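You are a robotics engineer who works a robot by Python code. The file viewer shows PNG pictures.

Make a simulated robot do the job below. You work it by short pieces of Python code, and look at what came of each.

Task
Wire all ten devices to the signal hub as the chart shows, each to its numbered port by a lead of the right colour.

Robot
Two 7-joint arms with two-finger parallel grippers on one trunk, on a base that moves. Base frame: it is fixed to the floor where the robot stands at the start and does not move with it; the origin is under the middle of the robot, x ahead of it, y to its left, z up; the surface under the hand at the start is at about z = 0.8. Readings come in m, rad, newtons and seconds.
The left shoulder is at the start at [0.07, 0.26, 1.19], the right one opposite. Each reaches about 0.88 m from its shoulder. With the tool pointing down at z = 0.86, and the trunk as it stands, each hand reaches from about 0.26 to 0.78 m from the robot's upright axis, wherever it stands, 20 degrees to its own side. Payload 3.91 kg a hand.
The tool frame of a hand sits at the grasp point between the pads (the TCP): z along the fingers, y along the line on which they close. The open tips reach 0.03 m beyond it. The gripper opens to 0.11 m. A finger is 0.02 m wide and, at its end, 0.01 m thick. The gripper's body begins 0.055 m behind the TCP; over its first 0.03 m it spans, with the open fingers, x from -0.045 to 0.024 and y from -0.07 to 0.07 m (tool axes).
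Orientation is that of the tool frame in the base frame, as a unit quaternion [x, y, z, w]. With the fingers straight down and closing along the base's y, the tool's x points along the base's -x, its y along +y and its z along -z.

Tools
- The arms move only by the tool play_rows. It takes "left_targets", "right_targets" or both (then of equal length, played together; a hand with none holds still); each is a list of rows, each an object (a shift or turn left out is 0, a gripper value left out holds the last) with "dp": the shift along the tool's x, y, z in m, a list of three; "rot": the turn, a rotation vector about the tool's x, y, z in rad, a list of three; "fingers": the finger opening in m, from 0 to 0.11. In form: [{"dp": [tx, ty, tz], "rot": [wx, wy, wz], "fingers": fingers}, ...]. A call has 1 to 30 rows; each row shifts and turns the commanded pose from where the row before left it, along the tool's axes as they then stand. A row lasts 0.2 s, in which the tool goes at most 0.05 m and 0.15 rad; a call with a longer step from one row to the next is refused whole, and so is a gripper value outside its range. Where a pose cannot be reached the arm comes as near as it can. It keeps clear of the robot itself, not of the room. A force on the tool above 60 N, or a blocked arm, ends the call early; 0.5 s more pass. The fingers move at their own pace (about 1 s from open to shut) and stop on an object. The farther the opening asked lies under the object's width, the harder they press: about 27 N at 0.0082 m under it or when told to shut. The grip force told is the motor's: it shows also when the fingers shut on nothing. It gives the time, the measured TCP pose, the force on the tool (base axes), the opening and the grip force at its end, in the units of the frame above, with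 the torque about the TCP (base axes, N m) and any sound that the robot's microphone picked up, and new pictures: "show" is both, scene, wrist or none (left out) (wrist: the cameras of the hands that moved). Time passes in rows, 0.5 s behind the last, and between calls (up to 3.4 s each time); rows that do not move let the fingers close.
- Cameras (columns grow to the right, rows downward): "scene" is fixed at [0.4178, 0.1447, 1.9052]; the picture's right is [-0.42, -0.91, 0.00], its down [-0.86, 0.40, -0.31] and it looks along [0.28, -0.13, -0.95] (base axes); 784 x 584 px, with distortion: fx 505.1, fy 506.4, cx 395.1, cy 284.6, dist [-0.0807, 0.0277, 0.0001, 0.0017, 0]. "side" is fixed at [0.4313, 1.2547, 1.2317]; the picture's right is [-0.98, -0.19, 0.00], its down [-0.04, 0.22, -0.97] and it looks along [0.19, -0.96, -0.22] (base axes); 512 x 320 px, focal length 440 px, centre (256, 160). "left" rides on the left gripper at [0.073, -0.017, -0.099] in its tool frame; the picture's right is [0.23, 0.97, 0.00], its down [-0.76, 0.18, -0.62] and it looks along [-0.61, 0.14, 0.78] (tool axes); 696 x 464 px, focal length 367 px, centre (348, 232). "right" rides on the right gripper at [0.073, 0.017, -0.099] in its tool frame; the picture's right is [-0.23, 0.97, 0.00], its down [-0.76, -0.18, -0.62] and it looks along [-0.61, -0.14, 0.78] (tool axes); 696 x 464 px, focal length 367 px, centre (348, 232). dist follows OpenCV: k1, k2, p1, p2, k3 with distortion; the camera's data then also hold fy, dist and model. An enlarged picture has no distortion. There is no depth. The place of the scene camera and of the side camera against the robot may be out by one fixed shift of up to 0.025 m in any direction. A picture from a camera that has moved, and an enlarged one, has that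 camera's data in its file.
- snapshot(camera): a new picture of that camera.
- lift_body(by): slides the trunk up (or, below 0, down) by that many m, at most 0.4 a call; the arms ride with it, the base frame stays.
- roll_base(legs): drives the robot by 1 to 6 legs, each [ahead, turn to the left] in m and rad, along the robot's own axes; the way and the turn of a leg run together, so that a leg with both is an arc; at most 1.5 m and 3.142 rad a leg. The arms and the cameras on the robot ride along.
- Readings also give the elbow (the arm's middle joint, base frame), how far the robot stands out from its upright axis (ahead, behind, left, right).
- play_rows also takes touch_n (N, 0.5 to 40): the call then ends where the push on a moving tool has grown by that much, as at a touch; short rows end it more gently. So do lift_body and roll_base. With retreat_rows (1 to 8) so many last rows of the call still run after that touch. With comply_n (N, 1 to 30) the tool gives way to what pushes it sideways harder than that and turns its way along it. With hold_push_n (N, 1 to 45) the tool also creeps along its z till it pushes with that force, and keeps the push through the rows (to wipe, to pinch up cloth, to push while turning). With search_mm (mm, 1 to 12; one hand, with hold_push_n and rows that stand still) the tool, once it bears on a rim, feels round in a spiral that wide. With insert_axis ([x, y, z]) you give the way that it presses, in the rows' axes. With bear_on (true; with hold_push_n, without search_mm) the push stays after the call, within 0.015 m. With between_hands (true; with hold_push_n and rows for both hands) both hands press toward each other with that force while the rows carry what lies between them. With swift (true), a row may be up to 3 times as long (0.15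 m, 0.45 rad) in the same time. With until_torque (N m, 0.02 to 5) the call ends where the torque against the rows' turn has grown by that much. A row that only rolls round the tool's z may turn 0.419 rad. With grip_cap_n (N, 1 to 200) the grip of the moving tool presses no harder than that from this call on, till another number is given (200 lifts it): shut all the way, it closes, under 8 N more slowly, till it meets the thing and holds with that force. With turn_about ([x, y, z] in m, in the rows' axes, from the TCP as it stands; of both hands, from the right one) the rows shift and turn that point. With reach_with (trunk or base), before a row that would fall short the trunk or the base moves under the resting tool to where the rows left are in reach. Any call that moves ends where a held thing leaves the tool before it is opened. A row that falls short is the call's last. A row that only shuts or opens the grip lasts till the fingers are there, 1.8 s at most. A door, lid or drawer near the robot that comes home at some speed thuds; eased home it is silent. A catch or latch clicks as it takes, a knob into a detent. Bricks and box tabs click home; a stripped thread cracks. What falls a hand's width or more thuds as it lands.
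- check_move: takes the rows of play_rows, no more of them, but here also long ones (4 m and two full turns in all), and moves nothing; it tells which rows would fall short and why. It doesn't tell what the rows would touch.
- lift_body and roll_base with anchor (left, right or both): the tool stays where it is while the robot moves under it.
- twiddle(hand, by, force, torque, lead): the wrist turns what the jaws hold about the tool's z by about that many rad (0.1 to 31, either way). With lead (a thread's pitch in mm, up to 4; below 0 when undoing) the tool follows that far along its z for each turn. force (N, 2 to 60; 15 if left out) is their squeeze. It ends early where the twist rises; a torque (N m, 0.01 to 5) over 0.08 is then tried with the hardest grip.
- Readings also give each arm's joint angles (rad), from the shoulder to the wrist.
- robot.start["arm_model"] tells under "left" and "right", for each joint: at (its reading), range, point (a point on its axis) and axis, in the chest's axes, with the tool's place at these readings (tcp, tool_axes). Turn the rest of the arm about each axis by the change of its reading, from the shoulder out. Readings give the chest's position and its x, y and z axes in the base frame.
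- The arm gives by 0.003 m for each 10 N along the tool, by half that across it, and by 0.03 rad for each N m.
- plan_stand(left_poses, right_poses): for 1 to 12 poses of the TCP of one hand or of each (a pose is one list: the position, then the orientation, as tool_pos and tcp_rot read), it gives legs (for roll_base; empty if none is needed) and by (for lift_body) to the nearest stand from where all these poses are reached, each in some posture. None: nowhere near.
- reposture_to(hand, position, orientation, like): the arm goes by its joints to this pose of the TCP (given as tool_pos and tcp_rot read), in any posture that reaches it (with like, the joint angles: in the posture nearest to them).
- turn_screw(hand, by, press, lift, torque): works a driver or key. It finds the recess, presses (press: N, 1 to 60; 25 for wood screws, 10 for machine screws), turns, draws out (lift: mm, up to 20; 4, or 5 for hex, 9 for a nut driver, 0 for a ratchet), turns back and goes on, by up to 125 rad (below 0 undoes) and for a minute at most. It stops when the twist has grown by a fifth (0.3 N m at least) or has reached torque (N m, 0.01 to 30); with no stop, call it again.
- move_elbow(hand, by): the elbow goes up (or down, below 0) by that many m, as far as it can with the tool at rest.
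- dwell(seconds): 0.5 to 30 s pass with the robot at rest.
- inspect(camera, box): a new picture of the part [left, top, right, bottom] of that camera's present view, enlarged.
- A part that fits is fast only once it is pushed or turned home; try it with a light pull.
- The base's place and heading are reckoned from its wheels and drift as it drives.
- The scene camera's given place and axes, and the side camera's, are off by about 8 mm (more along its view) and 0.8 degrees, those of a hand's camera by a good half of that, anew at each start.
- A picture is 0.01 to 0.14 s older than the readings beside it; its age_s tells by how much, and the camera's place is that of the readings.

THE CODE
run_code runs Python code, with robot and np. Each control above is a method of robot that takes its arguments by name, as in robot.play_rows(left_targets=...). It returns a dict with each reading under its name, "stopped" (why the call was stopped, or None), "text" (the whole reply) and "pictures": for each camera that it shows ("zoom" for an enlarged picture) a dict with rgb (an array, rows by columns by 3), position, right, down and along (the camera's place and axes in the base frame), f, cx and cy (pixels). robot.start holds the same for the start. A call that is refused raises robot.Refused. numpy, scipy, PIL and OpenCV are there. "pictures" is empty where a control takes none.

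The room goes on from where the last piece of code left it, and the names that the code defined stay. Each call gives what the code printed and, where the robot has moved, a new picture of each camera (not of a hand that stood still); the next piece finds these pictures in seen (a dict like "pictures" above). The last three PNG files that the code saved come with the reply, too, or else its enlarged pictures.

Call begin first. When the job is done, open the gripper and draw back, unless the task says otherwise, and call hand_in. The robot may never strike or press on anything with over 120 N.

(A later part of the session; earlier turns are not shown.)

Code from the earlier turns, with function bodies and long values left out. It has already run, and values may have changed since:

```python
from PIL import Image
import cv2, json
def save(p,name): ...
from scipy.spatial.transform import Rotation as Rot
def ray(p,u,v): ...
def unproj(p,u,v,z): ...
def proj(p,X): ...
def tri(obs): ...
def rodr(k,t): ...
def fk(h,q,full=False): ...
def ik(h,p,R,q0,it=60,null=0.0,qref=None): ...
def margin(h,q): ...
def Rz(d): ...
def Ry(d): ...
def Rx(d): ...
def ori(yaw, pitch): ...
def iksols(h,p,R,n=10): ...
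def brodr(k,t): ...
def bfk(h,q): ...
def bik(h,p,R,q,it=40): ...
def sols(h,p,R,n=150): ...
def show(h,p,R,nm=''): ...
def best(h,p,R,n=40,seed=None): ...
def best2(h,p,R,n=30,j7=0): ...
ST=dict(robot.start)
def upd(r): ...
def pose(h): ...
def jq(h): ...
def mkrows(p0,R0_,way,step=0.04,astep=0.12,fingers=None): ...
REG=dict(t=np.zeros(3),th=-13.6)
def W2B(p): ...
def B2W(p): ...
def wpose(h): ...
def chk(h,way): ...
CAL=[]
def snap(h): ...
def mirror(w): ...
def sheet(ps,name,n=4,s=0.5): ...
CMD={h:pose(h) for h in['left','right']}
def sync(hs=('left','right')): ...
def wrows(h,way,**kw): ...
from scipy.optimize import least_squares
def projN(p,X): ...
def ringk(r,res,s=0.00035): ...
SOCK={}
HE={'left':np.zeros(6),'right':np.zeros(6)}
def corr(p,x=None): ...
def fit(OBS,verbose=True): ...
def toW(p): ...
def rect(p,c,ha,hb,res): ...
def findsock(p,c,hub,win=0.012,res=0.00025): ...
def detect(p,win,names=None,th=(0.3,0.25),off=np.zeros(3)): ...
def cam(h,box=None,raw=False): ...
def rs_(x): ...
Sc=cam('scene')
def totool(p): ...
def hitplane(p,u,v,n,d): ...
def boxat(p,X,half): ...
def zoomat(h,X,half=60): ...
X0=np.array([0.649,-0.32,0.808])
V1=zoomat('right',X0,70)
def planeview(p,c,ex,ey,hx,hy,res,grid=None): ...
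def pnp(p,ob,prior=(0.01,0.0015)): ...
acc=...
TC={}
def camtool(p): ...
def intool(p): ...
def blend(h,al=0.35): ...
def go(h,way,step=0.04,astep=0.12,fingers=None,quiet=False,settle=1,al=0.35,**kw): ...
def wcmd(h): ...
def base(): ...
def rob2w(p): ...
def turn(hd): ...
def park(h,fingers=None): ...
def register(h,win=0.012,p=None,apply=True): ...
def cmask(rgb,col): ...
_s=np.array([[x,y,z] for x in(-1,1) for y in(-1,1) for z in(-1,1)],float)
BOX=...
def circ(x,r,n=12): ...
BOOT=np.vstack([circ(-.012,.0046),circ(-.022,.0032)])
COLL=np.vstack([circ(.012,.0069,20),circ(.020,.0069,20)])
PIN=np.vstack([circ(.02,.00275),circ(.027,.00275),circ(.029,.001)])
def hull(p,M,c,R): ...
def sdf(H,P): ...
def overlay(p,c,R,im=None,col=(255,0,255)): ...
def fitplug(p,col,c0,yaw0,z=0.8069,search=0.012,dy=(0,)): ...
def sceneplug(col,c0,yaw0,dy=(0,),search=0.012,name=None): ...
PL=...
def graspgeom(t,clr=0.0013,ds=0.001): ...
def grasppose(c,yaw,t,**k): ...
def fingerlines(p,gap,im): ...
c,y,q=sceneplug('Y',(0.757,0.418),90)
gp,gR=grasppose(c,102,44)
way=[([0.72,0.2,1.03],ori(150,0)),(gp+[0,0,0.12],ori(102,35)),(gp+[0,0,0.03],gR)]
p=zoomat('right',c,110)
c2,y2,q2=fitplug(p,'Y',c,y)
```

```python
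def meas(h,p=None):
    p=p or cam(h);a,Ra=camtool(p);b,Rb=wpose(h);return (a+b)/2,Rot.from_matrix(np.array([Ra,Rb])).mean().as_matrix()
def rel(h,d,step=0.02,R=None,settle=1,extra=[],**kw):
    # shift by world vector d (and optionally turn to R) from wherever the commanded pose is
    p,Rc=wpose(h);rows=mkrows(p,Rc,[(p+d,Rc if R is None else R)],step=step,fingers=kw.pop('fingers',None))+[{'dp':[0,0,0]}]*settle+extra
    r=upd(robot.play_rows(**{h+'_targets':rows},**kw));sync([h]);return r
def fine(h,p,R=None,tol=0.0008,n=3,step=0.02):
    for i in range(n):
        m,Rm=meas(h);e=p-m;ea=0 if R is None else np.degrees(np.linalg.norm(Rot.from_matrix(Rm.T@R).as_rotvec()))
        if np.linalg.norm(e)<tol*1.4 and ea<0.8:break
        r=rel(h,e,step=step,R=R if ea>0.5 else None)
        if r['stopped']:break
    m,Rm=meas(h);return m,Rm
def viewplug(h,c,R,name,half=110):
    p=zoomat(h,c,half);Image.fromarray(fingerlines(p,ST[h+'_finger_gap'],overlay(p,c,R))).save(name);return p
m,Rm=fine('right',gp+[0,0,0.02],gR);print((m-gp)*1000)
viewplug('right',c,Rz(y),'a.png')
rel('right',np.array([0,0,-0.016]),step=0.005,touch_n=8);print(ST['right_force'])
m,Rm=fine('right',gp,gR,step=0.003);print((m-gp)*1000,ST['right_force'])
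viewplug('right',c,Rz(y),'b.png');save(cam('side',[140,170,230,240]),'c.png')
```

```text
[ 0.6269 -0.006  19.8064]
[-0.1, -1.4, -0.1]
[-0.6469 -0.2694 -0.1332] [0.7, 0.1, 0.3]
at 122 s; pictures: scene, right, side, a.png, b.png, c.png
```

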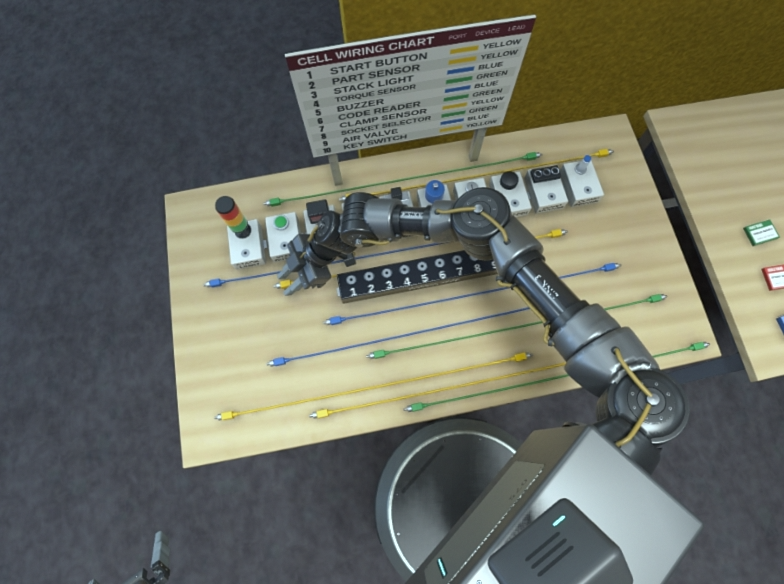

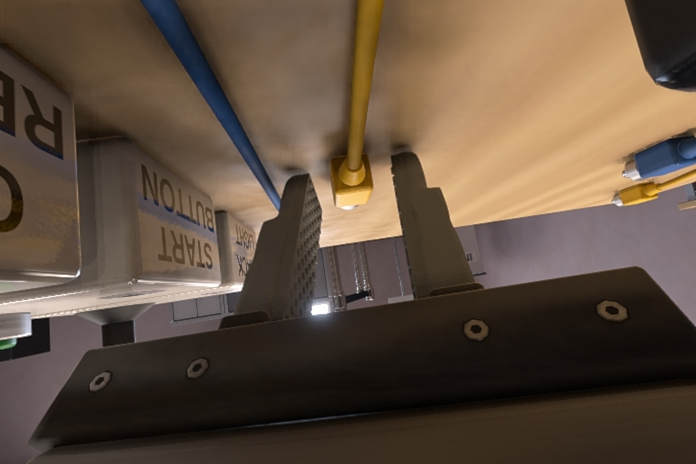

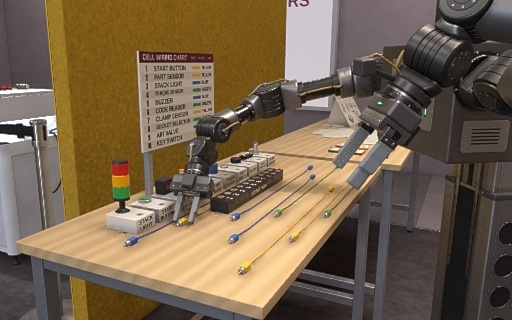

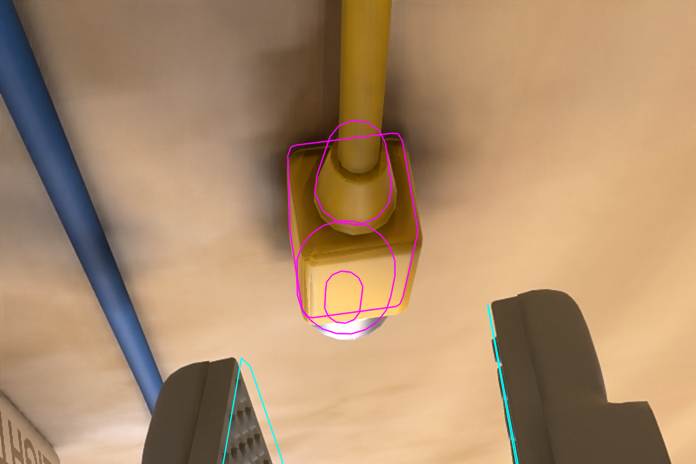

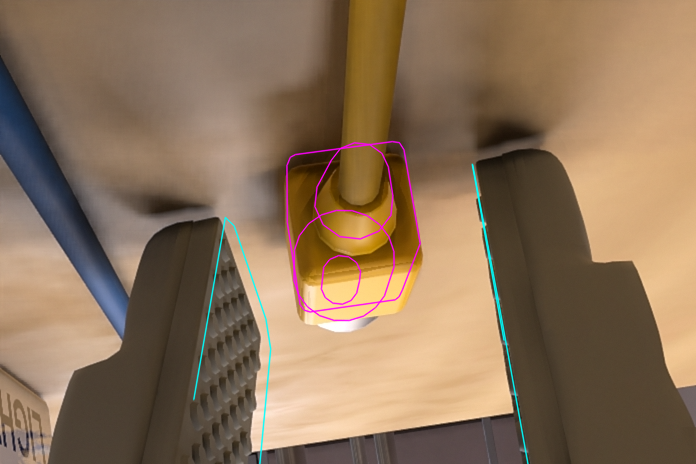

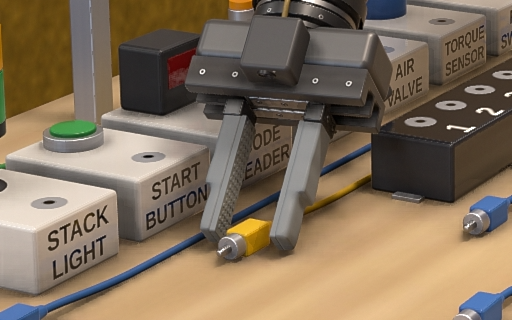

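```python
def grip(h,w,n=1,**kw):
    r=upd(robot.play_rows(**{h+'_targets':[{'fingers':w}]+[{'dp':[0,0,0]}]*n},**kw));return r
def nominal(t):
    # plug pose in the tool frame for a pick at tilt t
    gp,gR=grasppose(np.array([0,0,0.8069]),0,t);return gR.T@(np.array([0,0,0.8069])-gp),gR.T
HOLD={}
grip('right',0.0);print(ST['right_finger_gap'],ST['right_finger_force'],ST['right_force'])
HOLD['right']=nominal(44)
def viewheld(h,name,half=90):
    c,R=HOLD[h];p=cam(h);p=cam(h,boxat(intool(p),c,half));T=intool(p)
    Image.fromarray(fingerlines(p,ST[h+'_finger_gap'],overlay(T,c,R))).save(name);return p
viewheld('right','a.png')
rel('right',np.array([0,0,0.05]),step=0.015);print(ST['right_finger_gap'],ST['right_force'])
viewheld('right','b.png');save(cam('side',[140,150,230,220]),'c.png')
```

```text
0.0139 27.2 [0.2, -0.7, 0.3]
0.0139 [0.0, 0.5, -0.7]
at 124 s; pictures: scene, right, side, a.png, b.png, c.png
```

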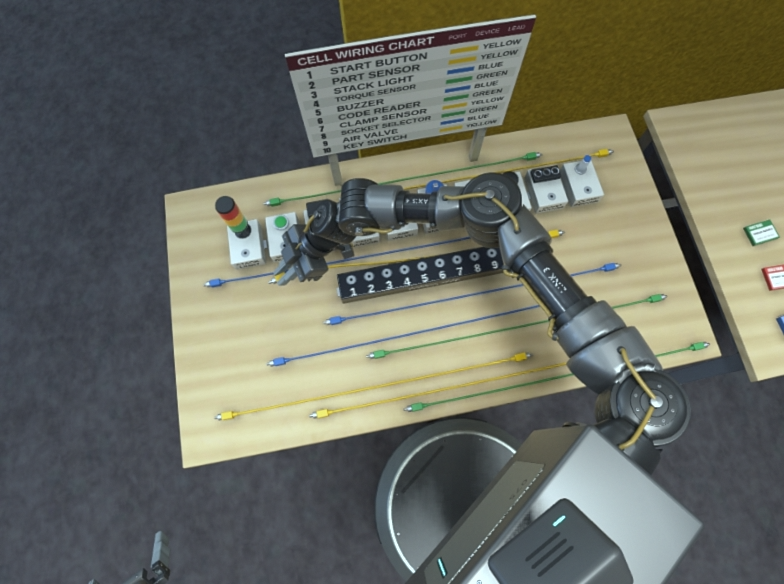

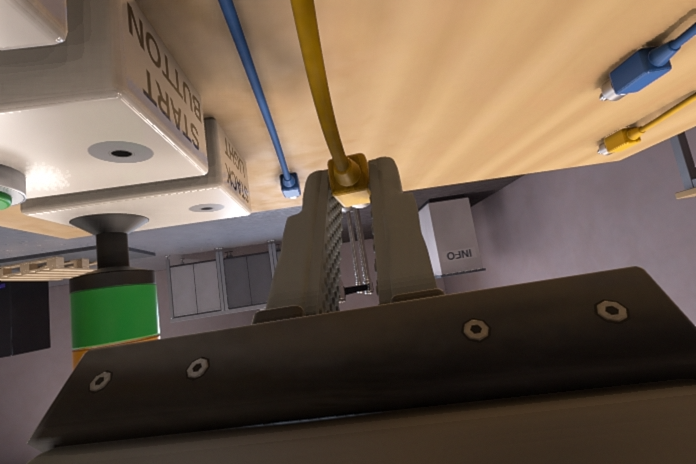

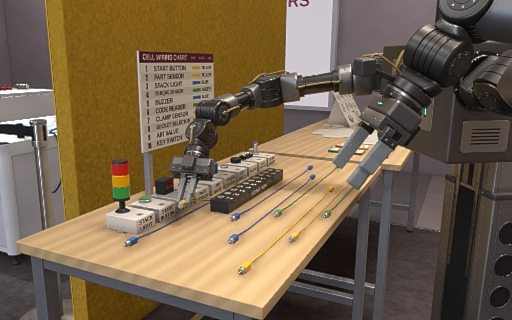

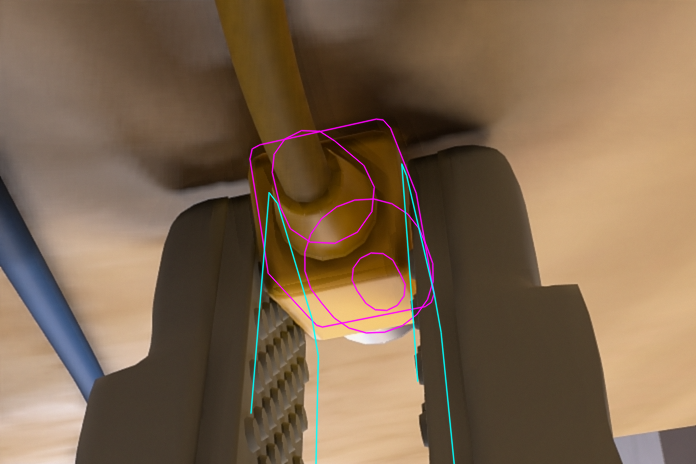

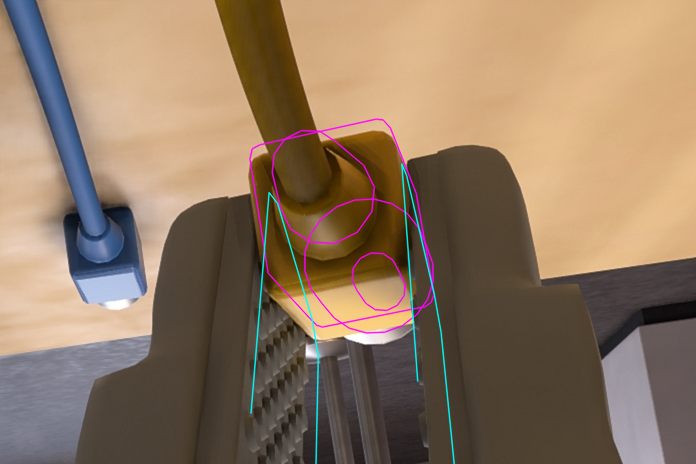

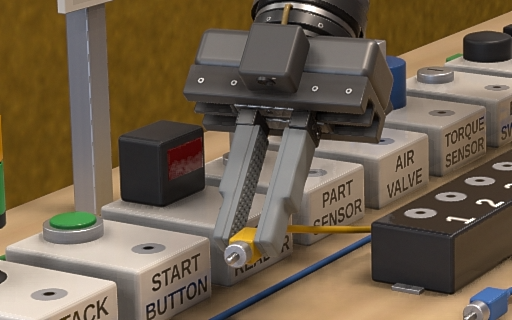

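```python
c_,R_=nominal(44);HOLD['right']=(c_+R_[:,2]*0.0011,R_)
def inspose(h,name,gap,psi=0):
    c,R=HOLD[h];ax=R[:,0];phi=np.degrees(np.arctan2(-ax[0],ax[2]));Rt=ori(180+psi,-phi)
    tip=c+0.029*ax;S=SOCK[name] if isinstance(name,str) else np.array(name);return S+[0,0,gap]-Rt@tip,Rt
ip,iR=inspose('right','START',0.03,20)
p0,R0_=wpose('right')
way=[([0.76,0.39,0.93],ori(110,35)),([0.78,0.38,0.96],ori(155,-5)),(ip+[-0.02,0,0.04],iR),(ip,iR)]
print(chk('right',way))
go('right',way,step=0.03,astep=0.1,settle=2)
register('right')
viewheld('right','a.png',130);save(cam('side',[100,130,230,230]),'b.png')
```

```text
right hand would fall short: row 4 (row 4: joint 3 at its end (1 is at the shoulder); short by 0.004 m and 0.105 rad; another posture of the arm reaches the last pose; with reach_with the robot looks for a place from which the rows are in reach)
right at [0.8151 0.3999 0.9121] err mm [-1.8  3.5 -2.1] deg 4.5 mg 0.41 F [-0.9, 0.9, -0.3] gap 0.0139
register 2 shift mm [ 0.4 -0.3 -0.2] deg [-0.    0.    0.09] px 0.00
at 130 s; pictures: scene, right, side, a.png, b.png
```

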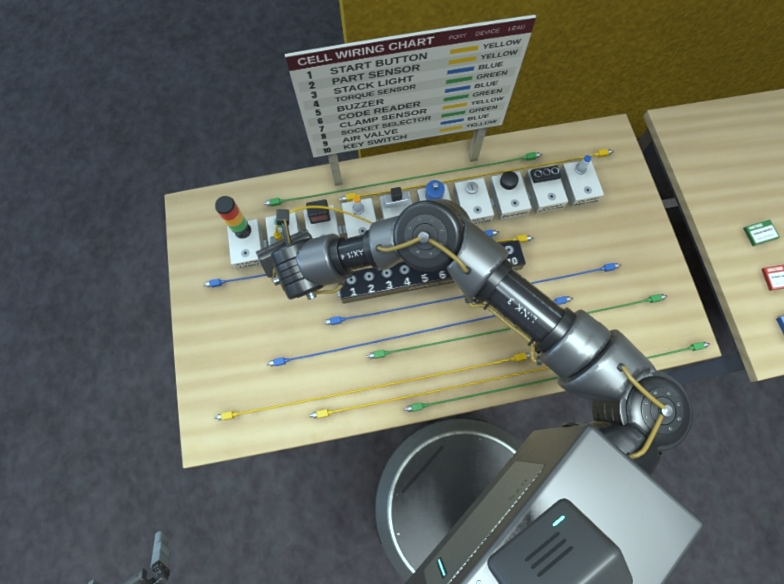

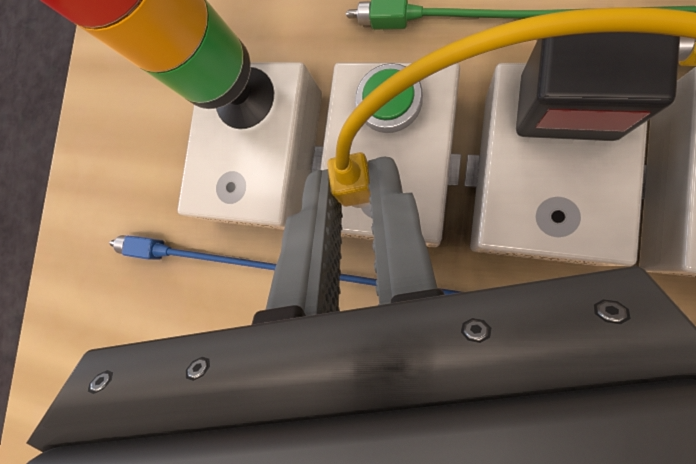

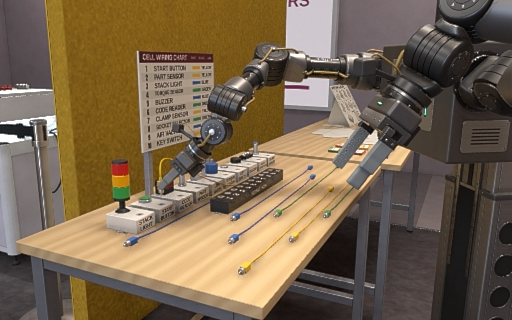

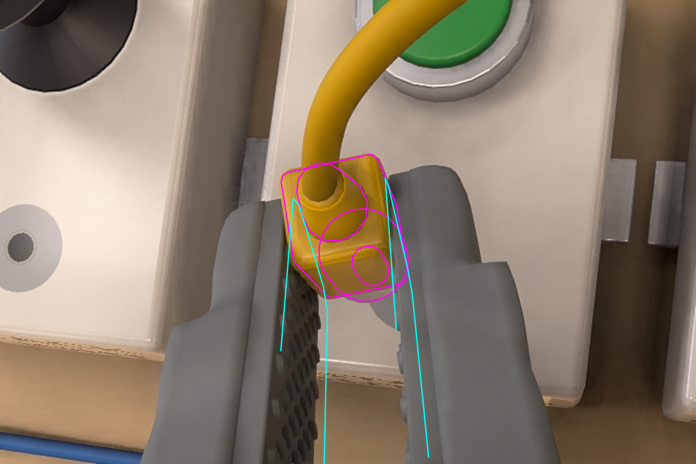

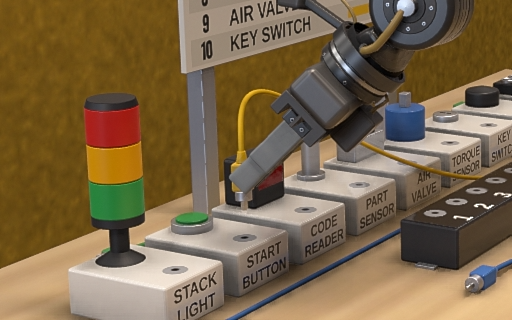

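```python
p,R=wpose('right');print(jq('right'),'plug axis',R@HOLD['right'][1][:,0],np.degrees(Rot.from_matrix(R@iR.T).as_rotvec()))
for psi in(20,25,30,35):
    ip,iR=inspose('right','START',0.02,psi);print(psi,chk('right',[(ip,iR),(ip-[0,0,0.03],iR)]))
ip,iR=inspose('right','START',0.02,30)
go('right',[(ip,iR)],step=0.01,astep=0.05,settle=2);m,Rm=fine('right',ip,iR);print((m-ip)*1000,Rm@HOLD['right'][1][:,0],jq('right'))
Zs=[cam('side',b,raw=True) for b in([105,175,190,228],[205,160,290,213])]
save(Zs[0],'a.png');save(Zs[1],'b.png')
for n in['STACK','START','CODE','PART']:print(n,projN(Zs[0],SOCK[n])[0])
for n in['P1','P2','P5','P10']:print(n,projN(Zs[1],SOCK[n])[0])
```

```text
[ 1.688  0.044 -2.159  1.155 -0.962 -0.442 -0.072] plug axis [-0.0352  0.0428 -0.9985] [ 2.3958  2.0819 -3.0951]
20 every row is in reach
25 every row is in reach
30 every row is in reach
35 every row is in reach
right at [0.8157 0.3894 0.9031] err mm [-2.8 -3.6 -1.1] deg 0.1 mg 0.35 F [0.2, 0.1, -0.5] gap 0.0139
[-0.8032 -0.8334  0.9683] [ 0.0023  0.004  -1.    ] [ 1.705  0.143 -2.208  1.297 -0.77  -0.487 -0.307]
STACK [[195.0247 261.5722]]
START [[327.1246 197.7758]]
CODE [[442.6858 141.9255]]
PART [[544.6601  92.8677]]
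P1 [[ 86.4374 235.9284]]
P2 [[126.8791 213.0589]]
P5 [[235.7776 151.5373]]
P10 [[384.76    67.2431]]
at 134 s; pictures: scene, right, side, a.png, b.png
```

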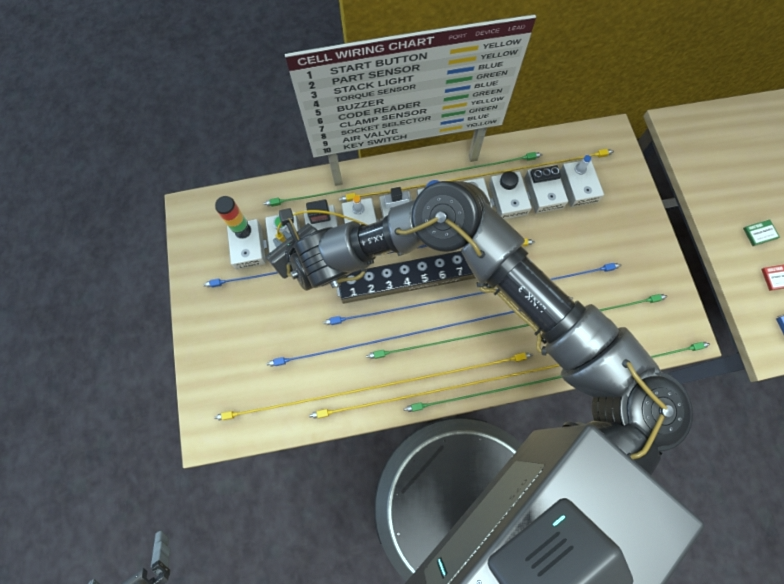

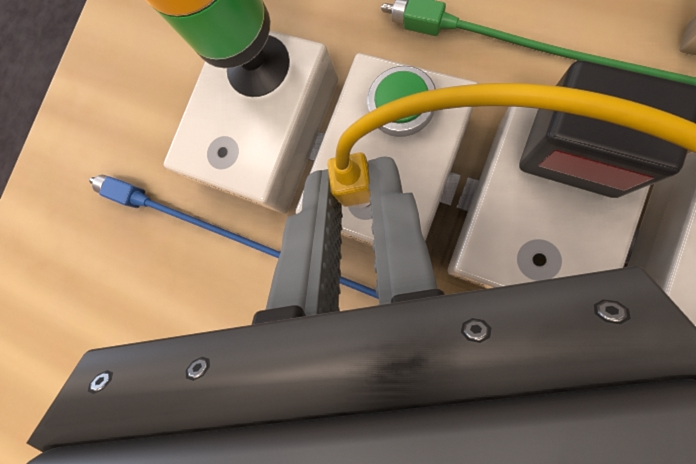

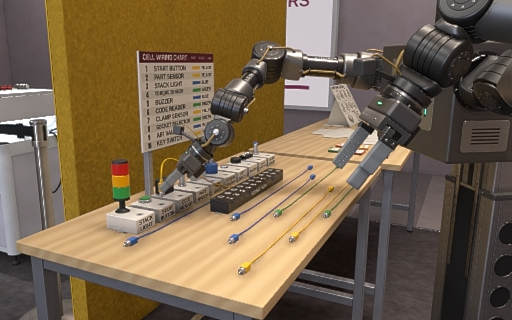

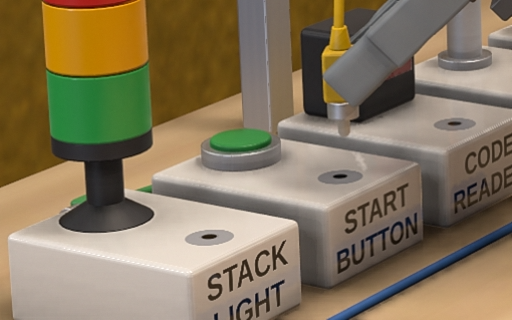

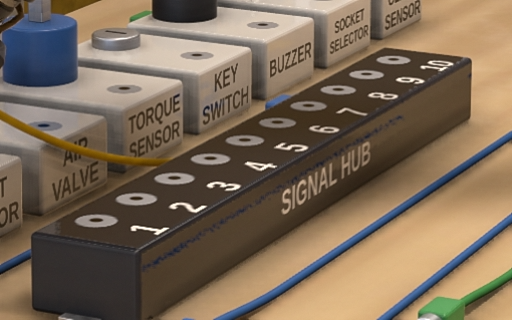

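```python
sob=[{'STACK':(209.5,237),'START':(339.5,176.5),'CODE':(454,124)},{'P1':(96,220.5),'P2':(135,199),'P3':(174,178.5),'P4':(210,159.5),'P5':(244,141),'P6':(277,122.5),'P7':(308,106),'P8':(337,90),'P9':(366,74.5),'P10':(393,60),'TORQUE':(124,88),'KEY':(197,55),'BUZZER':(265,24)}]
def rs2(x): return np.concatenate([(projN(corr(p,x),np.array([SOCK[n] for n in o]))[0]-np.array(list(o.values()))).ravel() for p,o in zip(Zs,sob)]+[x/0.02*0.5])
s=least_squares(rs2,np.zeros(6),x_scale=0.01);print(s.x,np.abs(s.fun).max());HE['side']=s.x
Sd=cam('side')
def heldW(h,m=None):
    m,Rm=meas(h) if m is None else m;c,R=HOLD[h];return m+Rm@c,Rm@R
def sideview(X,name,h=None,half=40,scale=1.5,camn='side'):
    p=cam(camn,boxat(Sd if camn=='side' else Sc,X,half));q=dict(p);q['rgb']=cv2.resize(p['rgb'],None,fx=scale,fy=scale,interpolation=cv2.INTER_CUBIC)
    for k in('f','cx','cy'):q[k]=p[k]*scale
    im=q['rgb'] if h is None else overlay(q,*heldW(h))
    if name:Image.fromarray(im).save(name)
    return im
m,Rm=fine('right',ip-[0,0,0.015],iR,step=0.005);print((m-ip)*1000)
c,R=heldW('right',(m,Rm));print('tip-sock mm',(c+0.029*R[:,0]-SOCK['START'])*1000)
sideview(SOCK['START']+[0,0,0.02],'a.png','right',half=30)
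p=zoomat('right',SOCK['START'],70);im=overlay(intool(p),*HOLD['right'])
def drawsock(p,S,im):
    t=np.linspace(0,2*np.pi,40)
    for r_ in(0.0104,0.0034): cv2.polylines(im,[np.round((projN(p,S+np.c_[r_*np.cos(t),r_*np.sin(t),0*t])[0]-.5)*16).astype(np.int32)],True,(255,0,0),1,cv2.LINE_AA,4)
    return im
Image.fromarray(drawsock(p,SOCK['START'],im)).save('b.png')
```

```text
[ 0.0021  0.0024 -0.0143 -0.0015 -0.0051 -0.0142] 1.711966153226399
[  0.3126  -0.6126 -14.2027]
tip-sock mm [ 0.4232 -0.4905  5.8741]
at 135 s; pictures: scene, right, side, a.png, b.png
```

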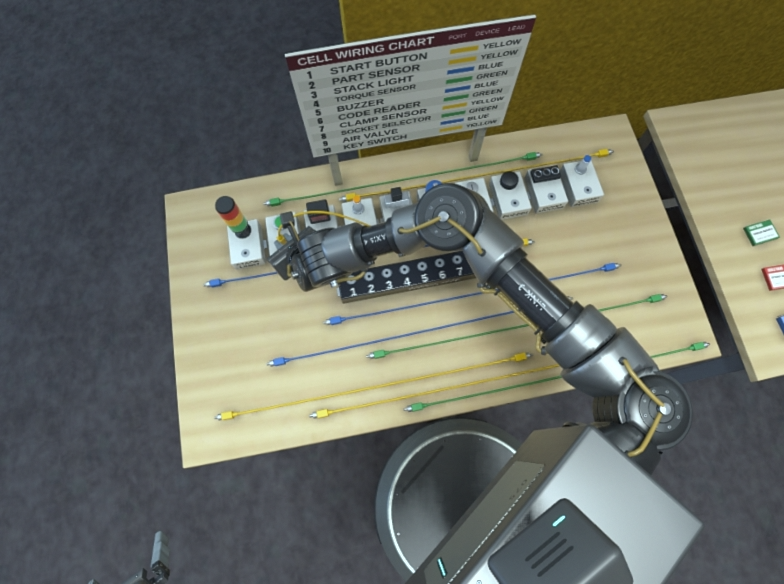

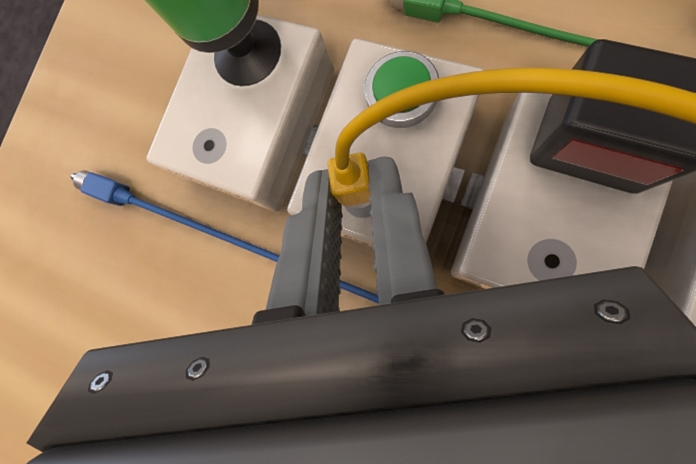

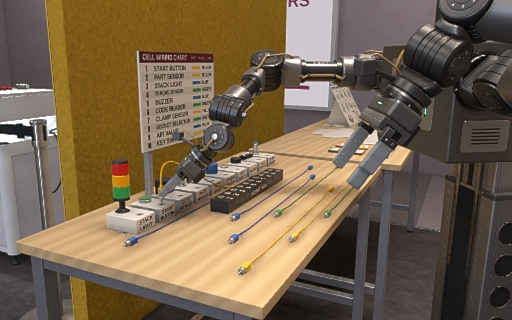

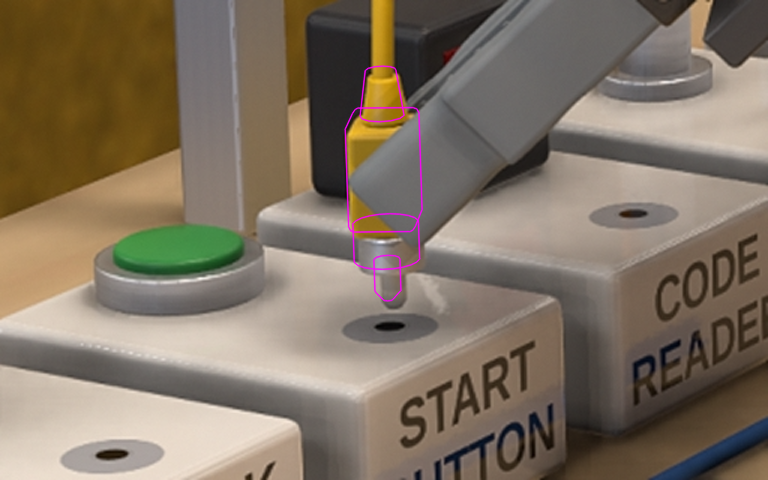

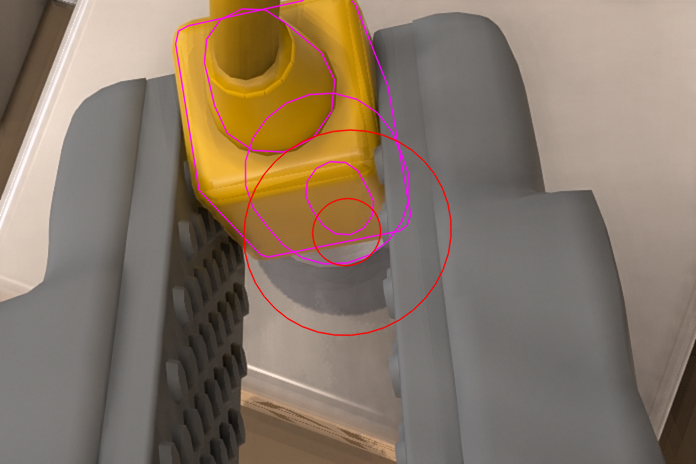

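```python
def vmeas(h,p=None,verbose=False,win=0.006):
    p=p or cam(h);ob=detect(p,win,th=(0.35,0.3))
    if len(ob)>=1:
        D=np.array([ob[n][1]-SOCK[n] for n in ob]);med=np.median(D,0)
        ob={n:o for (n,o),d in zip(ob.items(),D) if np.linalg.norm(d-med)<0.0025}
    if len(ob)<1:
        if verbose:print('vmeas: no sockets')
        return meas(h,p)
    S=np.array([SOCK[n] for n in ob]);U=np.array([ob[n][0] for n in ob])
    def mk(x):
        q=dict(p);Rm=Rot.from_rotvec(x[3:]).as_matrix();q['position']=p['position']+x[:3]
        for k in('right','down','along'):q[k]=Rm@p[k]
        return q
    f=lambda x:np.r_[((projN(mk(x),S)[0]-U)/0.15).ravel(),x/np.array([.003,.003,.001,.001,.001,.003])]
    s=least_squares(f,np.zeros(6),loss='soft_l1',x_scale=0.001);q=mk(s.x)
    if verbose:print('vmeas',list(ob),(s.x[:3]*1000).round(1),np.degrees(s.x[3:]).round(2))
    return camtool(q)
def tiperr(h,name,verbose=False):
    m,Rm=vmeas(h,verbose=verbose);c,R=heldW(h,(m,Rm));return c+0.029*R[:,0]-SOCK[name],R[:,0]
def align(h,name,gap,n=4,tol=0.0005):
    for i in range(n+1):
        e,ax=tiperr(h,name,verbose=(i==0));d=np.array([0,0,gap])-e
        if (np.linalg.norm(d[:2])<tol and abs(d[2])<0.0015) or i==n:break
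        rel(h,d,step=0.006)
    print('tip-sock mm',(e*1000).round(2),'axis',ax.round(3));return e
e=align('right','START',0.003)
sideview(SOCK['START']+[0,0,0.02],'a.png','right',half=30)
def press(h,F=12,search=4,rows=5):
    p,R=wpose(h);ax=[float(v) for v in R.T@np.array([0,0,-1.])]
    kw=dict(hold_push_n=F,insert_axis=ax)
    if search:kw['search_mm']=search
    r=upd(robot.play_rows(**{h+'_targets':[{'dp':[0,0,0]}]*rows},**kw));sync([h]);return r
r=press('right');print(r['text'][:900])
print(tiperr('right','START',True))
sideview(SOCK['START']+[0,0,0.02],'b.png','right',half=30)
```

```text
vmeas ['STACK', 'CODE'] [-1.6 -0.4  0.2] [ 0.    0.   -0.03]
tip-sock mm [-0.33  0.2   1.53] axis [-0.     0.002 -1.   ]
STOPPED: stopped in row 5 (right hand): it sank and bears again, or is held from two sides; the commanded pose is now the measured one
time: 144.4
left_tool_pos: [0.4145, 0.5918, 1.0797]
left_tcp_rot: [0.949, 0.093, 0.3, -0.027]
left_force: [0.2, 0.9, 0.2]
left_mean force: [-0.05, -0.03, -0.06]
left_torque: [0.0, 0.01, 0.0]
left_finger_gap: 0.11
left_finger_force: 0.1
left_joint angles: [2.391, 1.354, -2.012, 2.354, -1.285, -0.07, -0.749]
left_elbow: [0.0582, 0.6729, 1.2574]
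right_tool_pos: [0.885, 0.1846, 0.8764]
right_tcp_rot: [0.903, 0.129, 0.406, -0.051]
right_force: [0.5, -1.2, 0.9]
right_mean force: [-0.26, -0.09, 7.44]
right_torque: [-0.09, 0.03, -0.06]
right_finger_gap: 0.0139
right_finger_force: 27.0
right_joint angles: [1.606, 0.166, -2.122, 1.272, -0.764, -0.611, -0.4]
right_elbow: [0.6731, -0.0741, 1.1849]
right joints allow a turn about the tool's z of: [6.283, -2.967]
the right tool went since the first touch: [-0.0043, -0.0004, -0.0049]
trunk travel left (down, up): [-0.698, 0.242]
robot x, y, heading: [0
vmeas ['STACK', 'CODE'] [-1.5 -1.7  0.2] [ 0.    0.   -0.06]
(array([-0.0021, -0.0015, -0.0058]), array([ 0.041 ,  0.009 , -0.9991]))
at 144 s; pictures: scene, right, side, a.png, b.png
```

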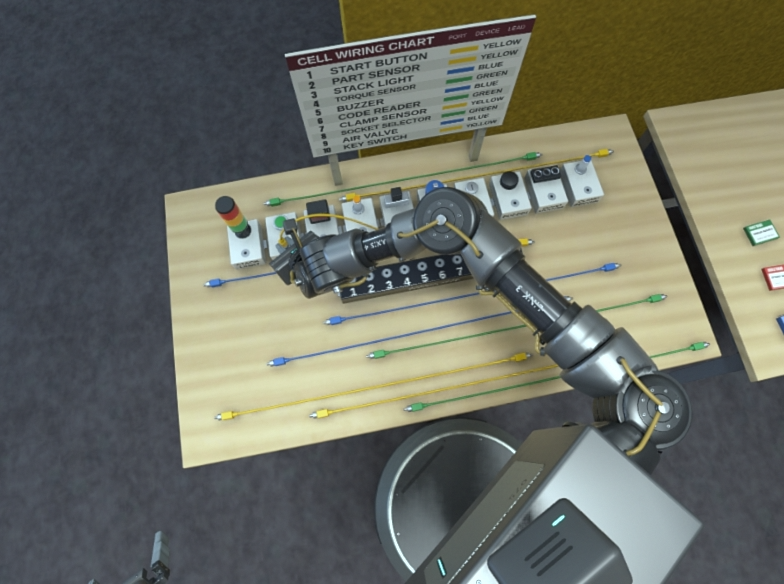

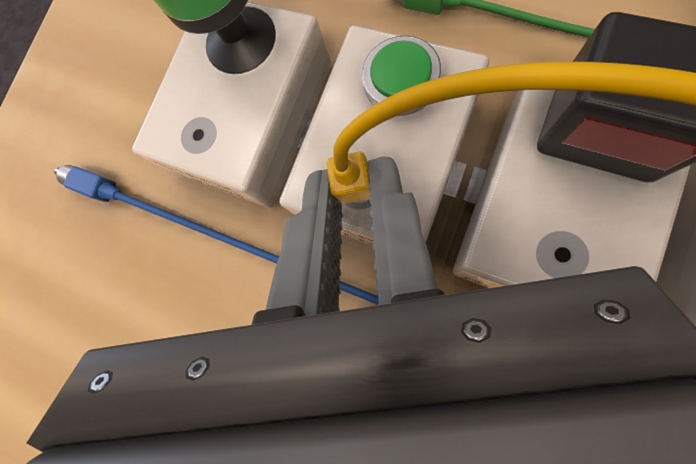

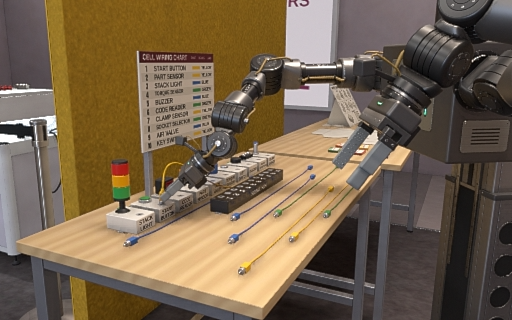

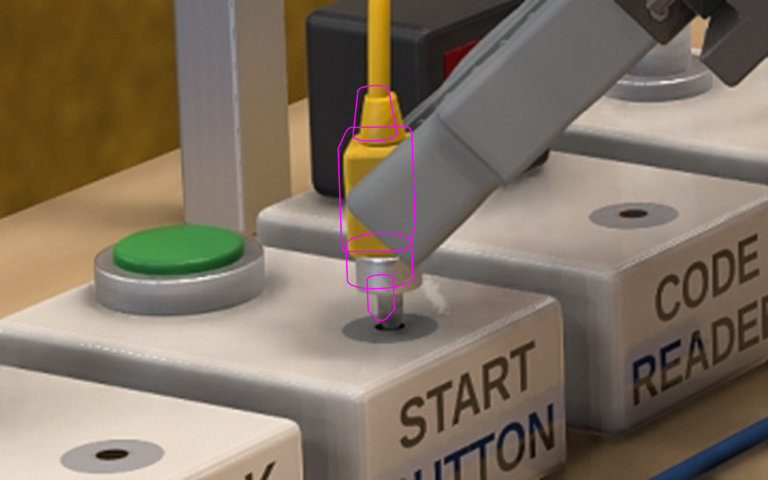

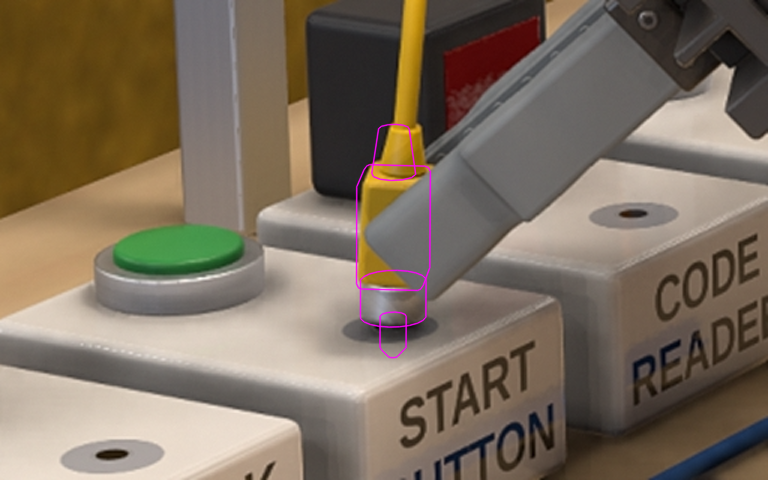

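```python
def extra(r):
    skip=('time','left_','right_','trunk','robot x','stands','chest','left joints','right joints')
    return ' | '.join(l for l in r['text'].split('\n') if not l.startswith(skip))
print(extra(r))
def pivot(h,pt,Rw,n=4,**kw):
    p,R=wpose(h);way=[]
    rv=Rot.from_matrix(Rw).as_rotvec()
    for i in range(1,n+1):
        Q=Rot.from_rotvec(rv*i/n).as_matrix();way.append((pt+Q@(p-pt),Q@R))
    rows=mkrows(p,R,way)+[{'dp':[0,0,0]}]*2
    r=upd(robot.play_rows(**{h+'_targets':rows},**kw));sync([h]);return r
yax=wpose('right')[1][:,1]
r=pivot('right',SOCK['START']-[0,0,0.003],Rot.from_rotvec(-yax*np.radians(6)).as_matrix());print(yax,ST['right_force'],ST['right_mean force'],extra(r))
print(tiperr('right','START'))
sideview(SOCK['START']+[0,0,0.02],'a.png','right',half=30)
r=press('right',F=16,search=0,rows=10);print(ST['right_force'],ST['right_mean force'],extra(r))
print(tiperr('right','START'))
sideview(SOCK['START']+[0,0,0.02],'b.png','right',half=30);viewheld('right','c.png',70)
```

```text
the right tool went since the first touch: [-0.0043, -0.0004, -0.0049] | stopped in row 5 (right hand): it sank and bears again, or is held from two sides; the commanded pose is now the measured one
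[ 0.4998 -0.8661  0.0126] [1.1, -0.8, 0.2] [1.39, 0.14, 0.39] 
(array([-0.0022, -0.0016, -0.0055]), array([-0.051 , -0.0344, -0.9981]))
[-0.2, -1.7, 16.2] [0.26, -2.18, 12.56] heard: snap
(array([-0.0021, -0.0015, -0.0088]), array([-0.0368, -0.0338, -0.9988]))
at 148 s; pictures: scene, right, side, a.png, b.png, c.png
```

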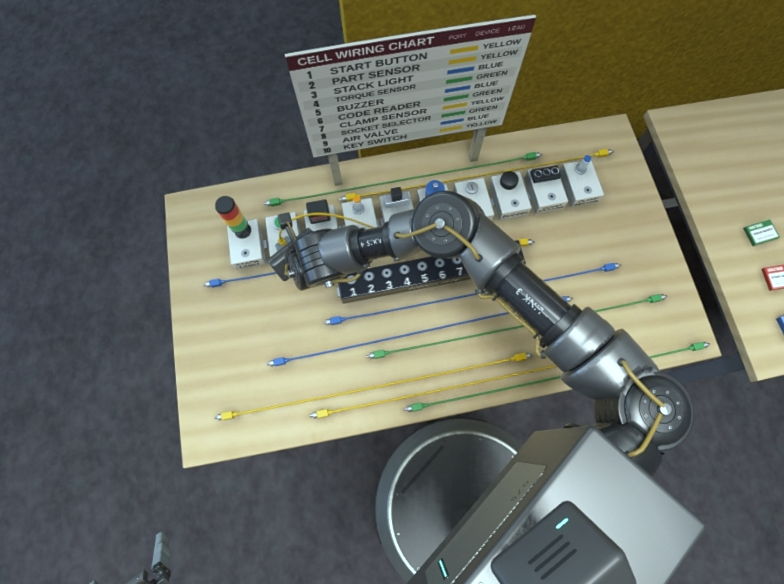

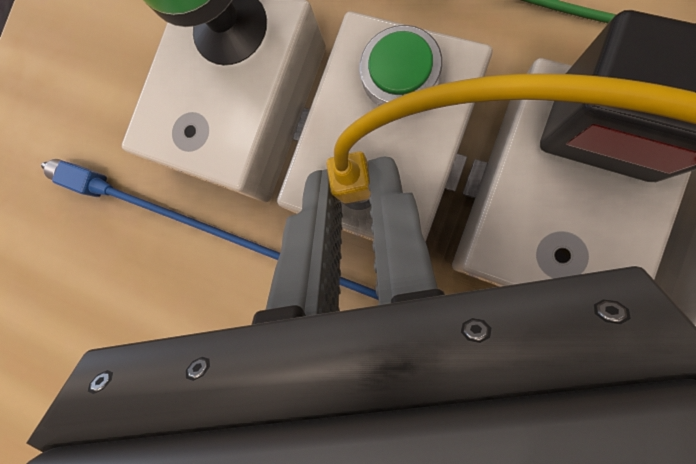

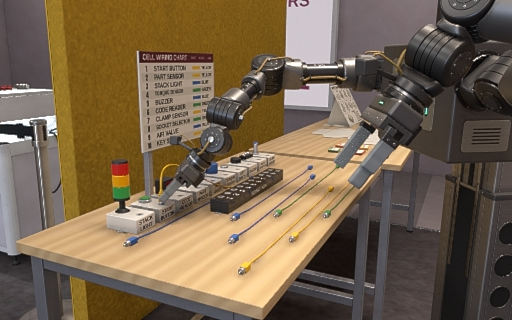

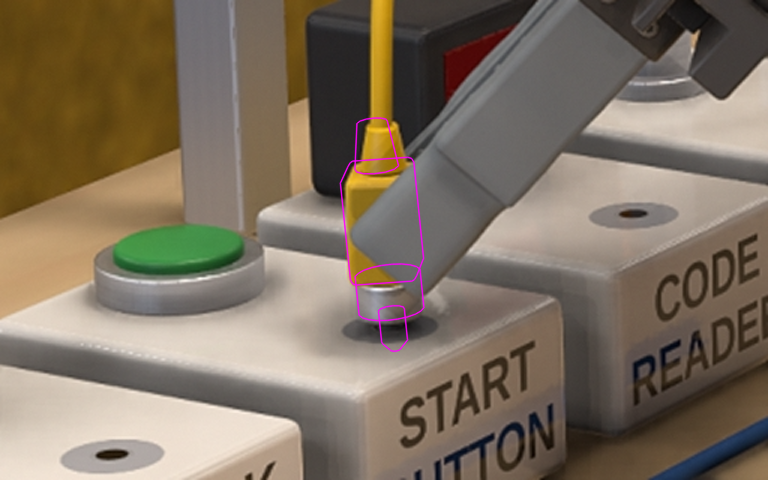

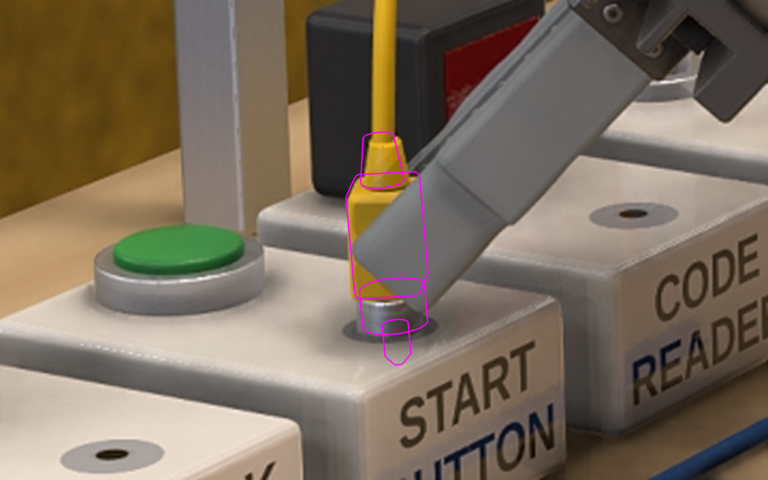

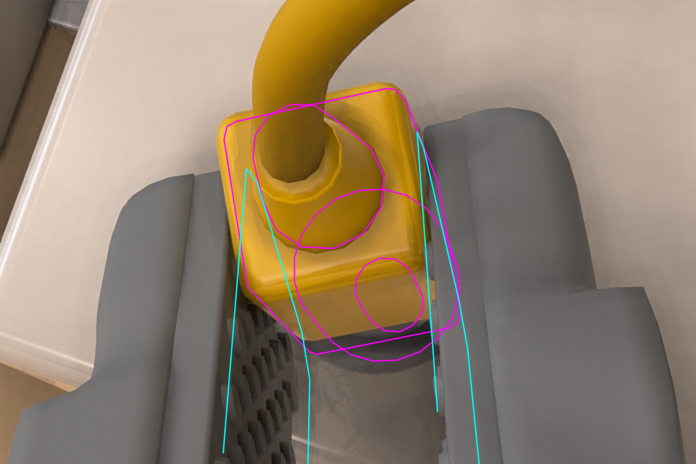

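```python
def up(h,d):
    p,R=wpose(h);r=upd(robot.play_rows(**{h+'_targets':[{'dp':[float(v) for v in R.T@np.array([0,0,d])]}]+[{'dp':[0,0,0]}]*3}));sync([h]);return r
for i in range(8):
    r=up('right',0.0015);F=ST['right_mean force'];print(F,(tiperr('right','START')[0]*1000).round(1),extra(r))
    if F[2]<-2:break
sideview(SOCK['START']+[0,0,0.02],'a.png',None,half=30)
```

```text
[0.61, -2.25, 10.71] [-2.1 -1.6 -8.8] 
[-0.27, -0.16, 9.1] [-2.1 -1.5 -8.8] 
[1.74, 0.71, 5.96] [-2.1 -1.6 -8.8] 
[2.42, -0.77, 3.99] [-2.2 -1.5 -8.7] 
[2.08, 0.57, 0.88] [-2.2 -1.6 -8.7] 
[0.12, 0.1, -1.13] [-2.1 -1.7 -8.8] 
[-0.03, 1.18, -4.49] [-2.2 -1.7 -8.7]
at 154 s; pictures: scene, side, a.png
```

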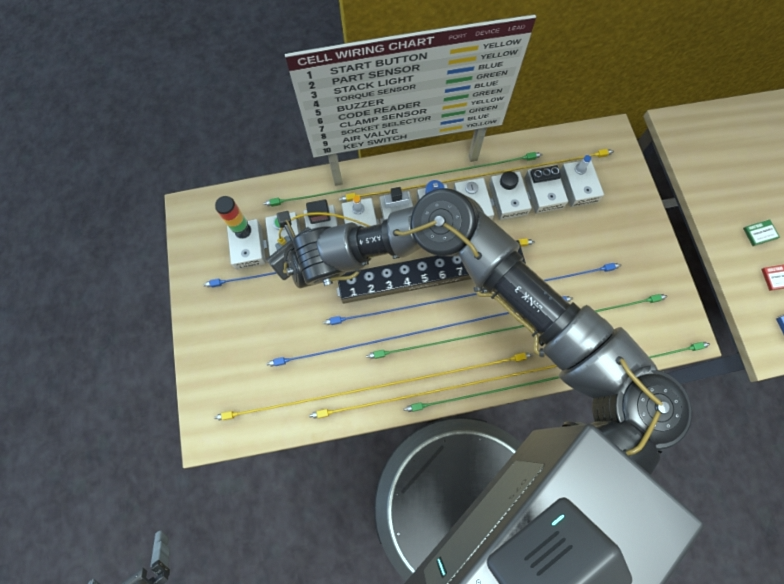

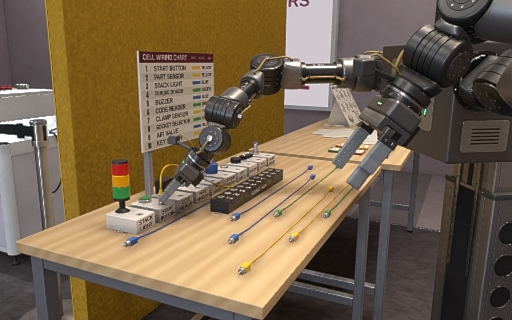

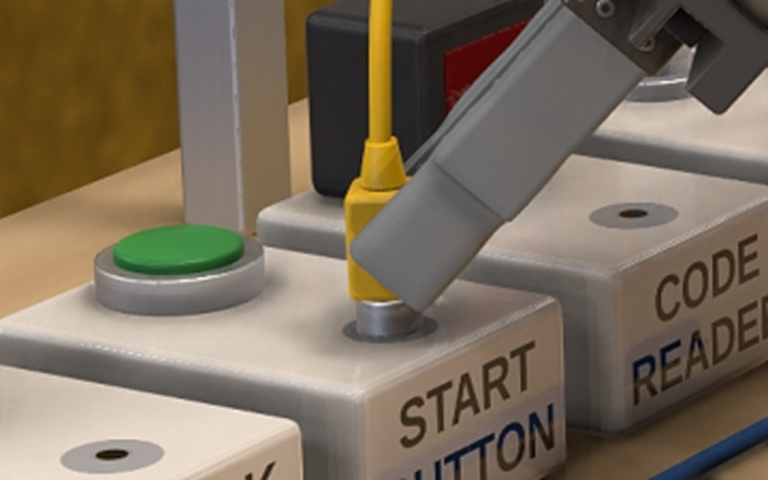

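```python
up('right',-0.002)
def release(h,w=0.024,back=0.05):
    grip(h,w,n=1)
    r=upd(robot.play_rows(**{h+'_targets':[{'dp':[0,0,-back/5]}]*5+[{'dp':[0,0,0]}]}));sync([h]);print('released',ST[h+'_finger_gap'],ST[h+'_force'],extra(r));return r
release('right')
p,R=wcmd('right');go('right',[(p+[-0.05,-0.03,0.08],R)],quiet=True)
turn(0);park('right')
def top(name='a.png',z=0.808,res=0.0012):
    # sharp top view stitched from enlarged scene pictures
    c=[0.73,0.07,z];out=None
    for b in([150,100,450,323],[400,90,720,328],[150,250,450,473],[400,230,720,468]):
        p=cam('scene',b);im,(mx,my),_=rect(p,c,0.34,0.64,res);H,W=p['rgb'].shape[:2]
        w=np.clip(np.minimum(np.minimum(mx,W-1-mx),np.minimum(my,H-1-my)),0,30)[...,None]
        out=(im*w,w) if out is None else (out[0]+im*w,out[1]+w)
    im=(out[0]/np.maximum(out[1],1e-6)).astype(np.uint8)
    for a in np.arange(0.4,1.05,0.1):
        y=int(round((1.07-a)/res));cv2.line(im,(0,y),(12,y),(255,0,0),1);cv2.putText(im,'%.1f'%a,(14,y+4),0,0.4,(255,0,0),1)
    for b in np.arange(-0.5,0.71,0.1):
        x=int(round((0.71-b)/res));cv2.line(im,(x,im.shape[0]-12),(x,im.shape[0]),(255,0,0),1);cv2.putText(im,'%.1f'%(b+1e-9),(x-10,im.shape[0]-15),0,0.4,(255,0,0),1)
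    Image.fromarray(im).save(name);return im
top();save(cam('side',[100,135,300,260]),'b.png')
```

```text
released 0.0238 [0.6, -0.5, 0.3] 
base (array([0.1332, 0.074 ]), np.float64(0.7604220774975357))
right at [ 0.5926 -0.3416  1.088 ] err mm [ 3.8 -1.6  8. ] deg 0.3 mg 0.14 F [-0.6, 1.0, -0.3] gap 0.0238
at 164 s; pictures: scene, right, left, side, a.png, b.png
```

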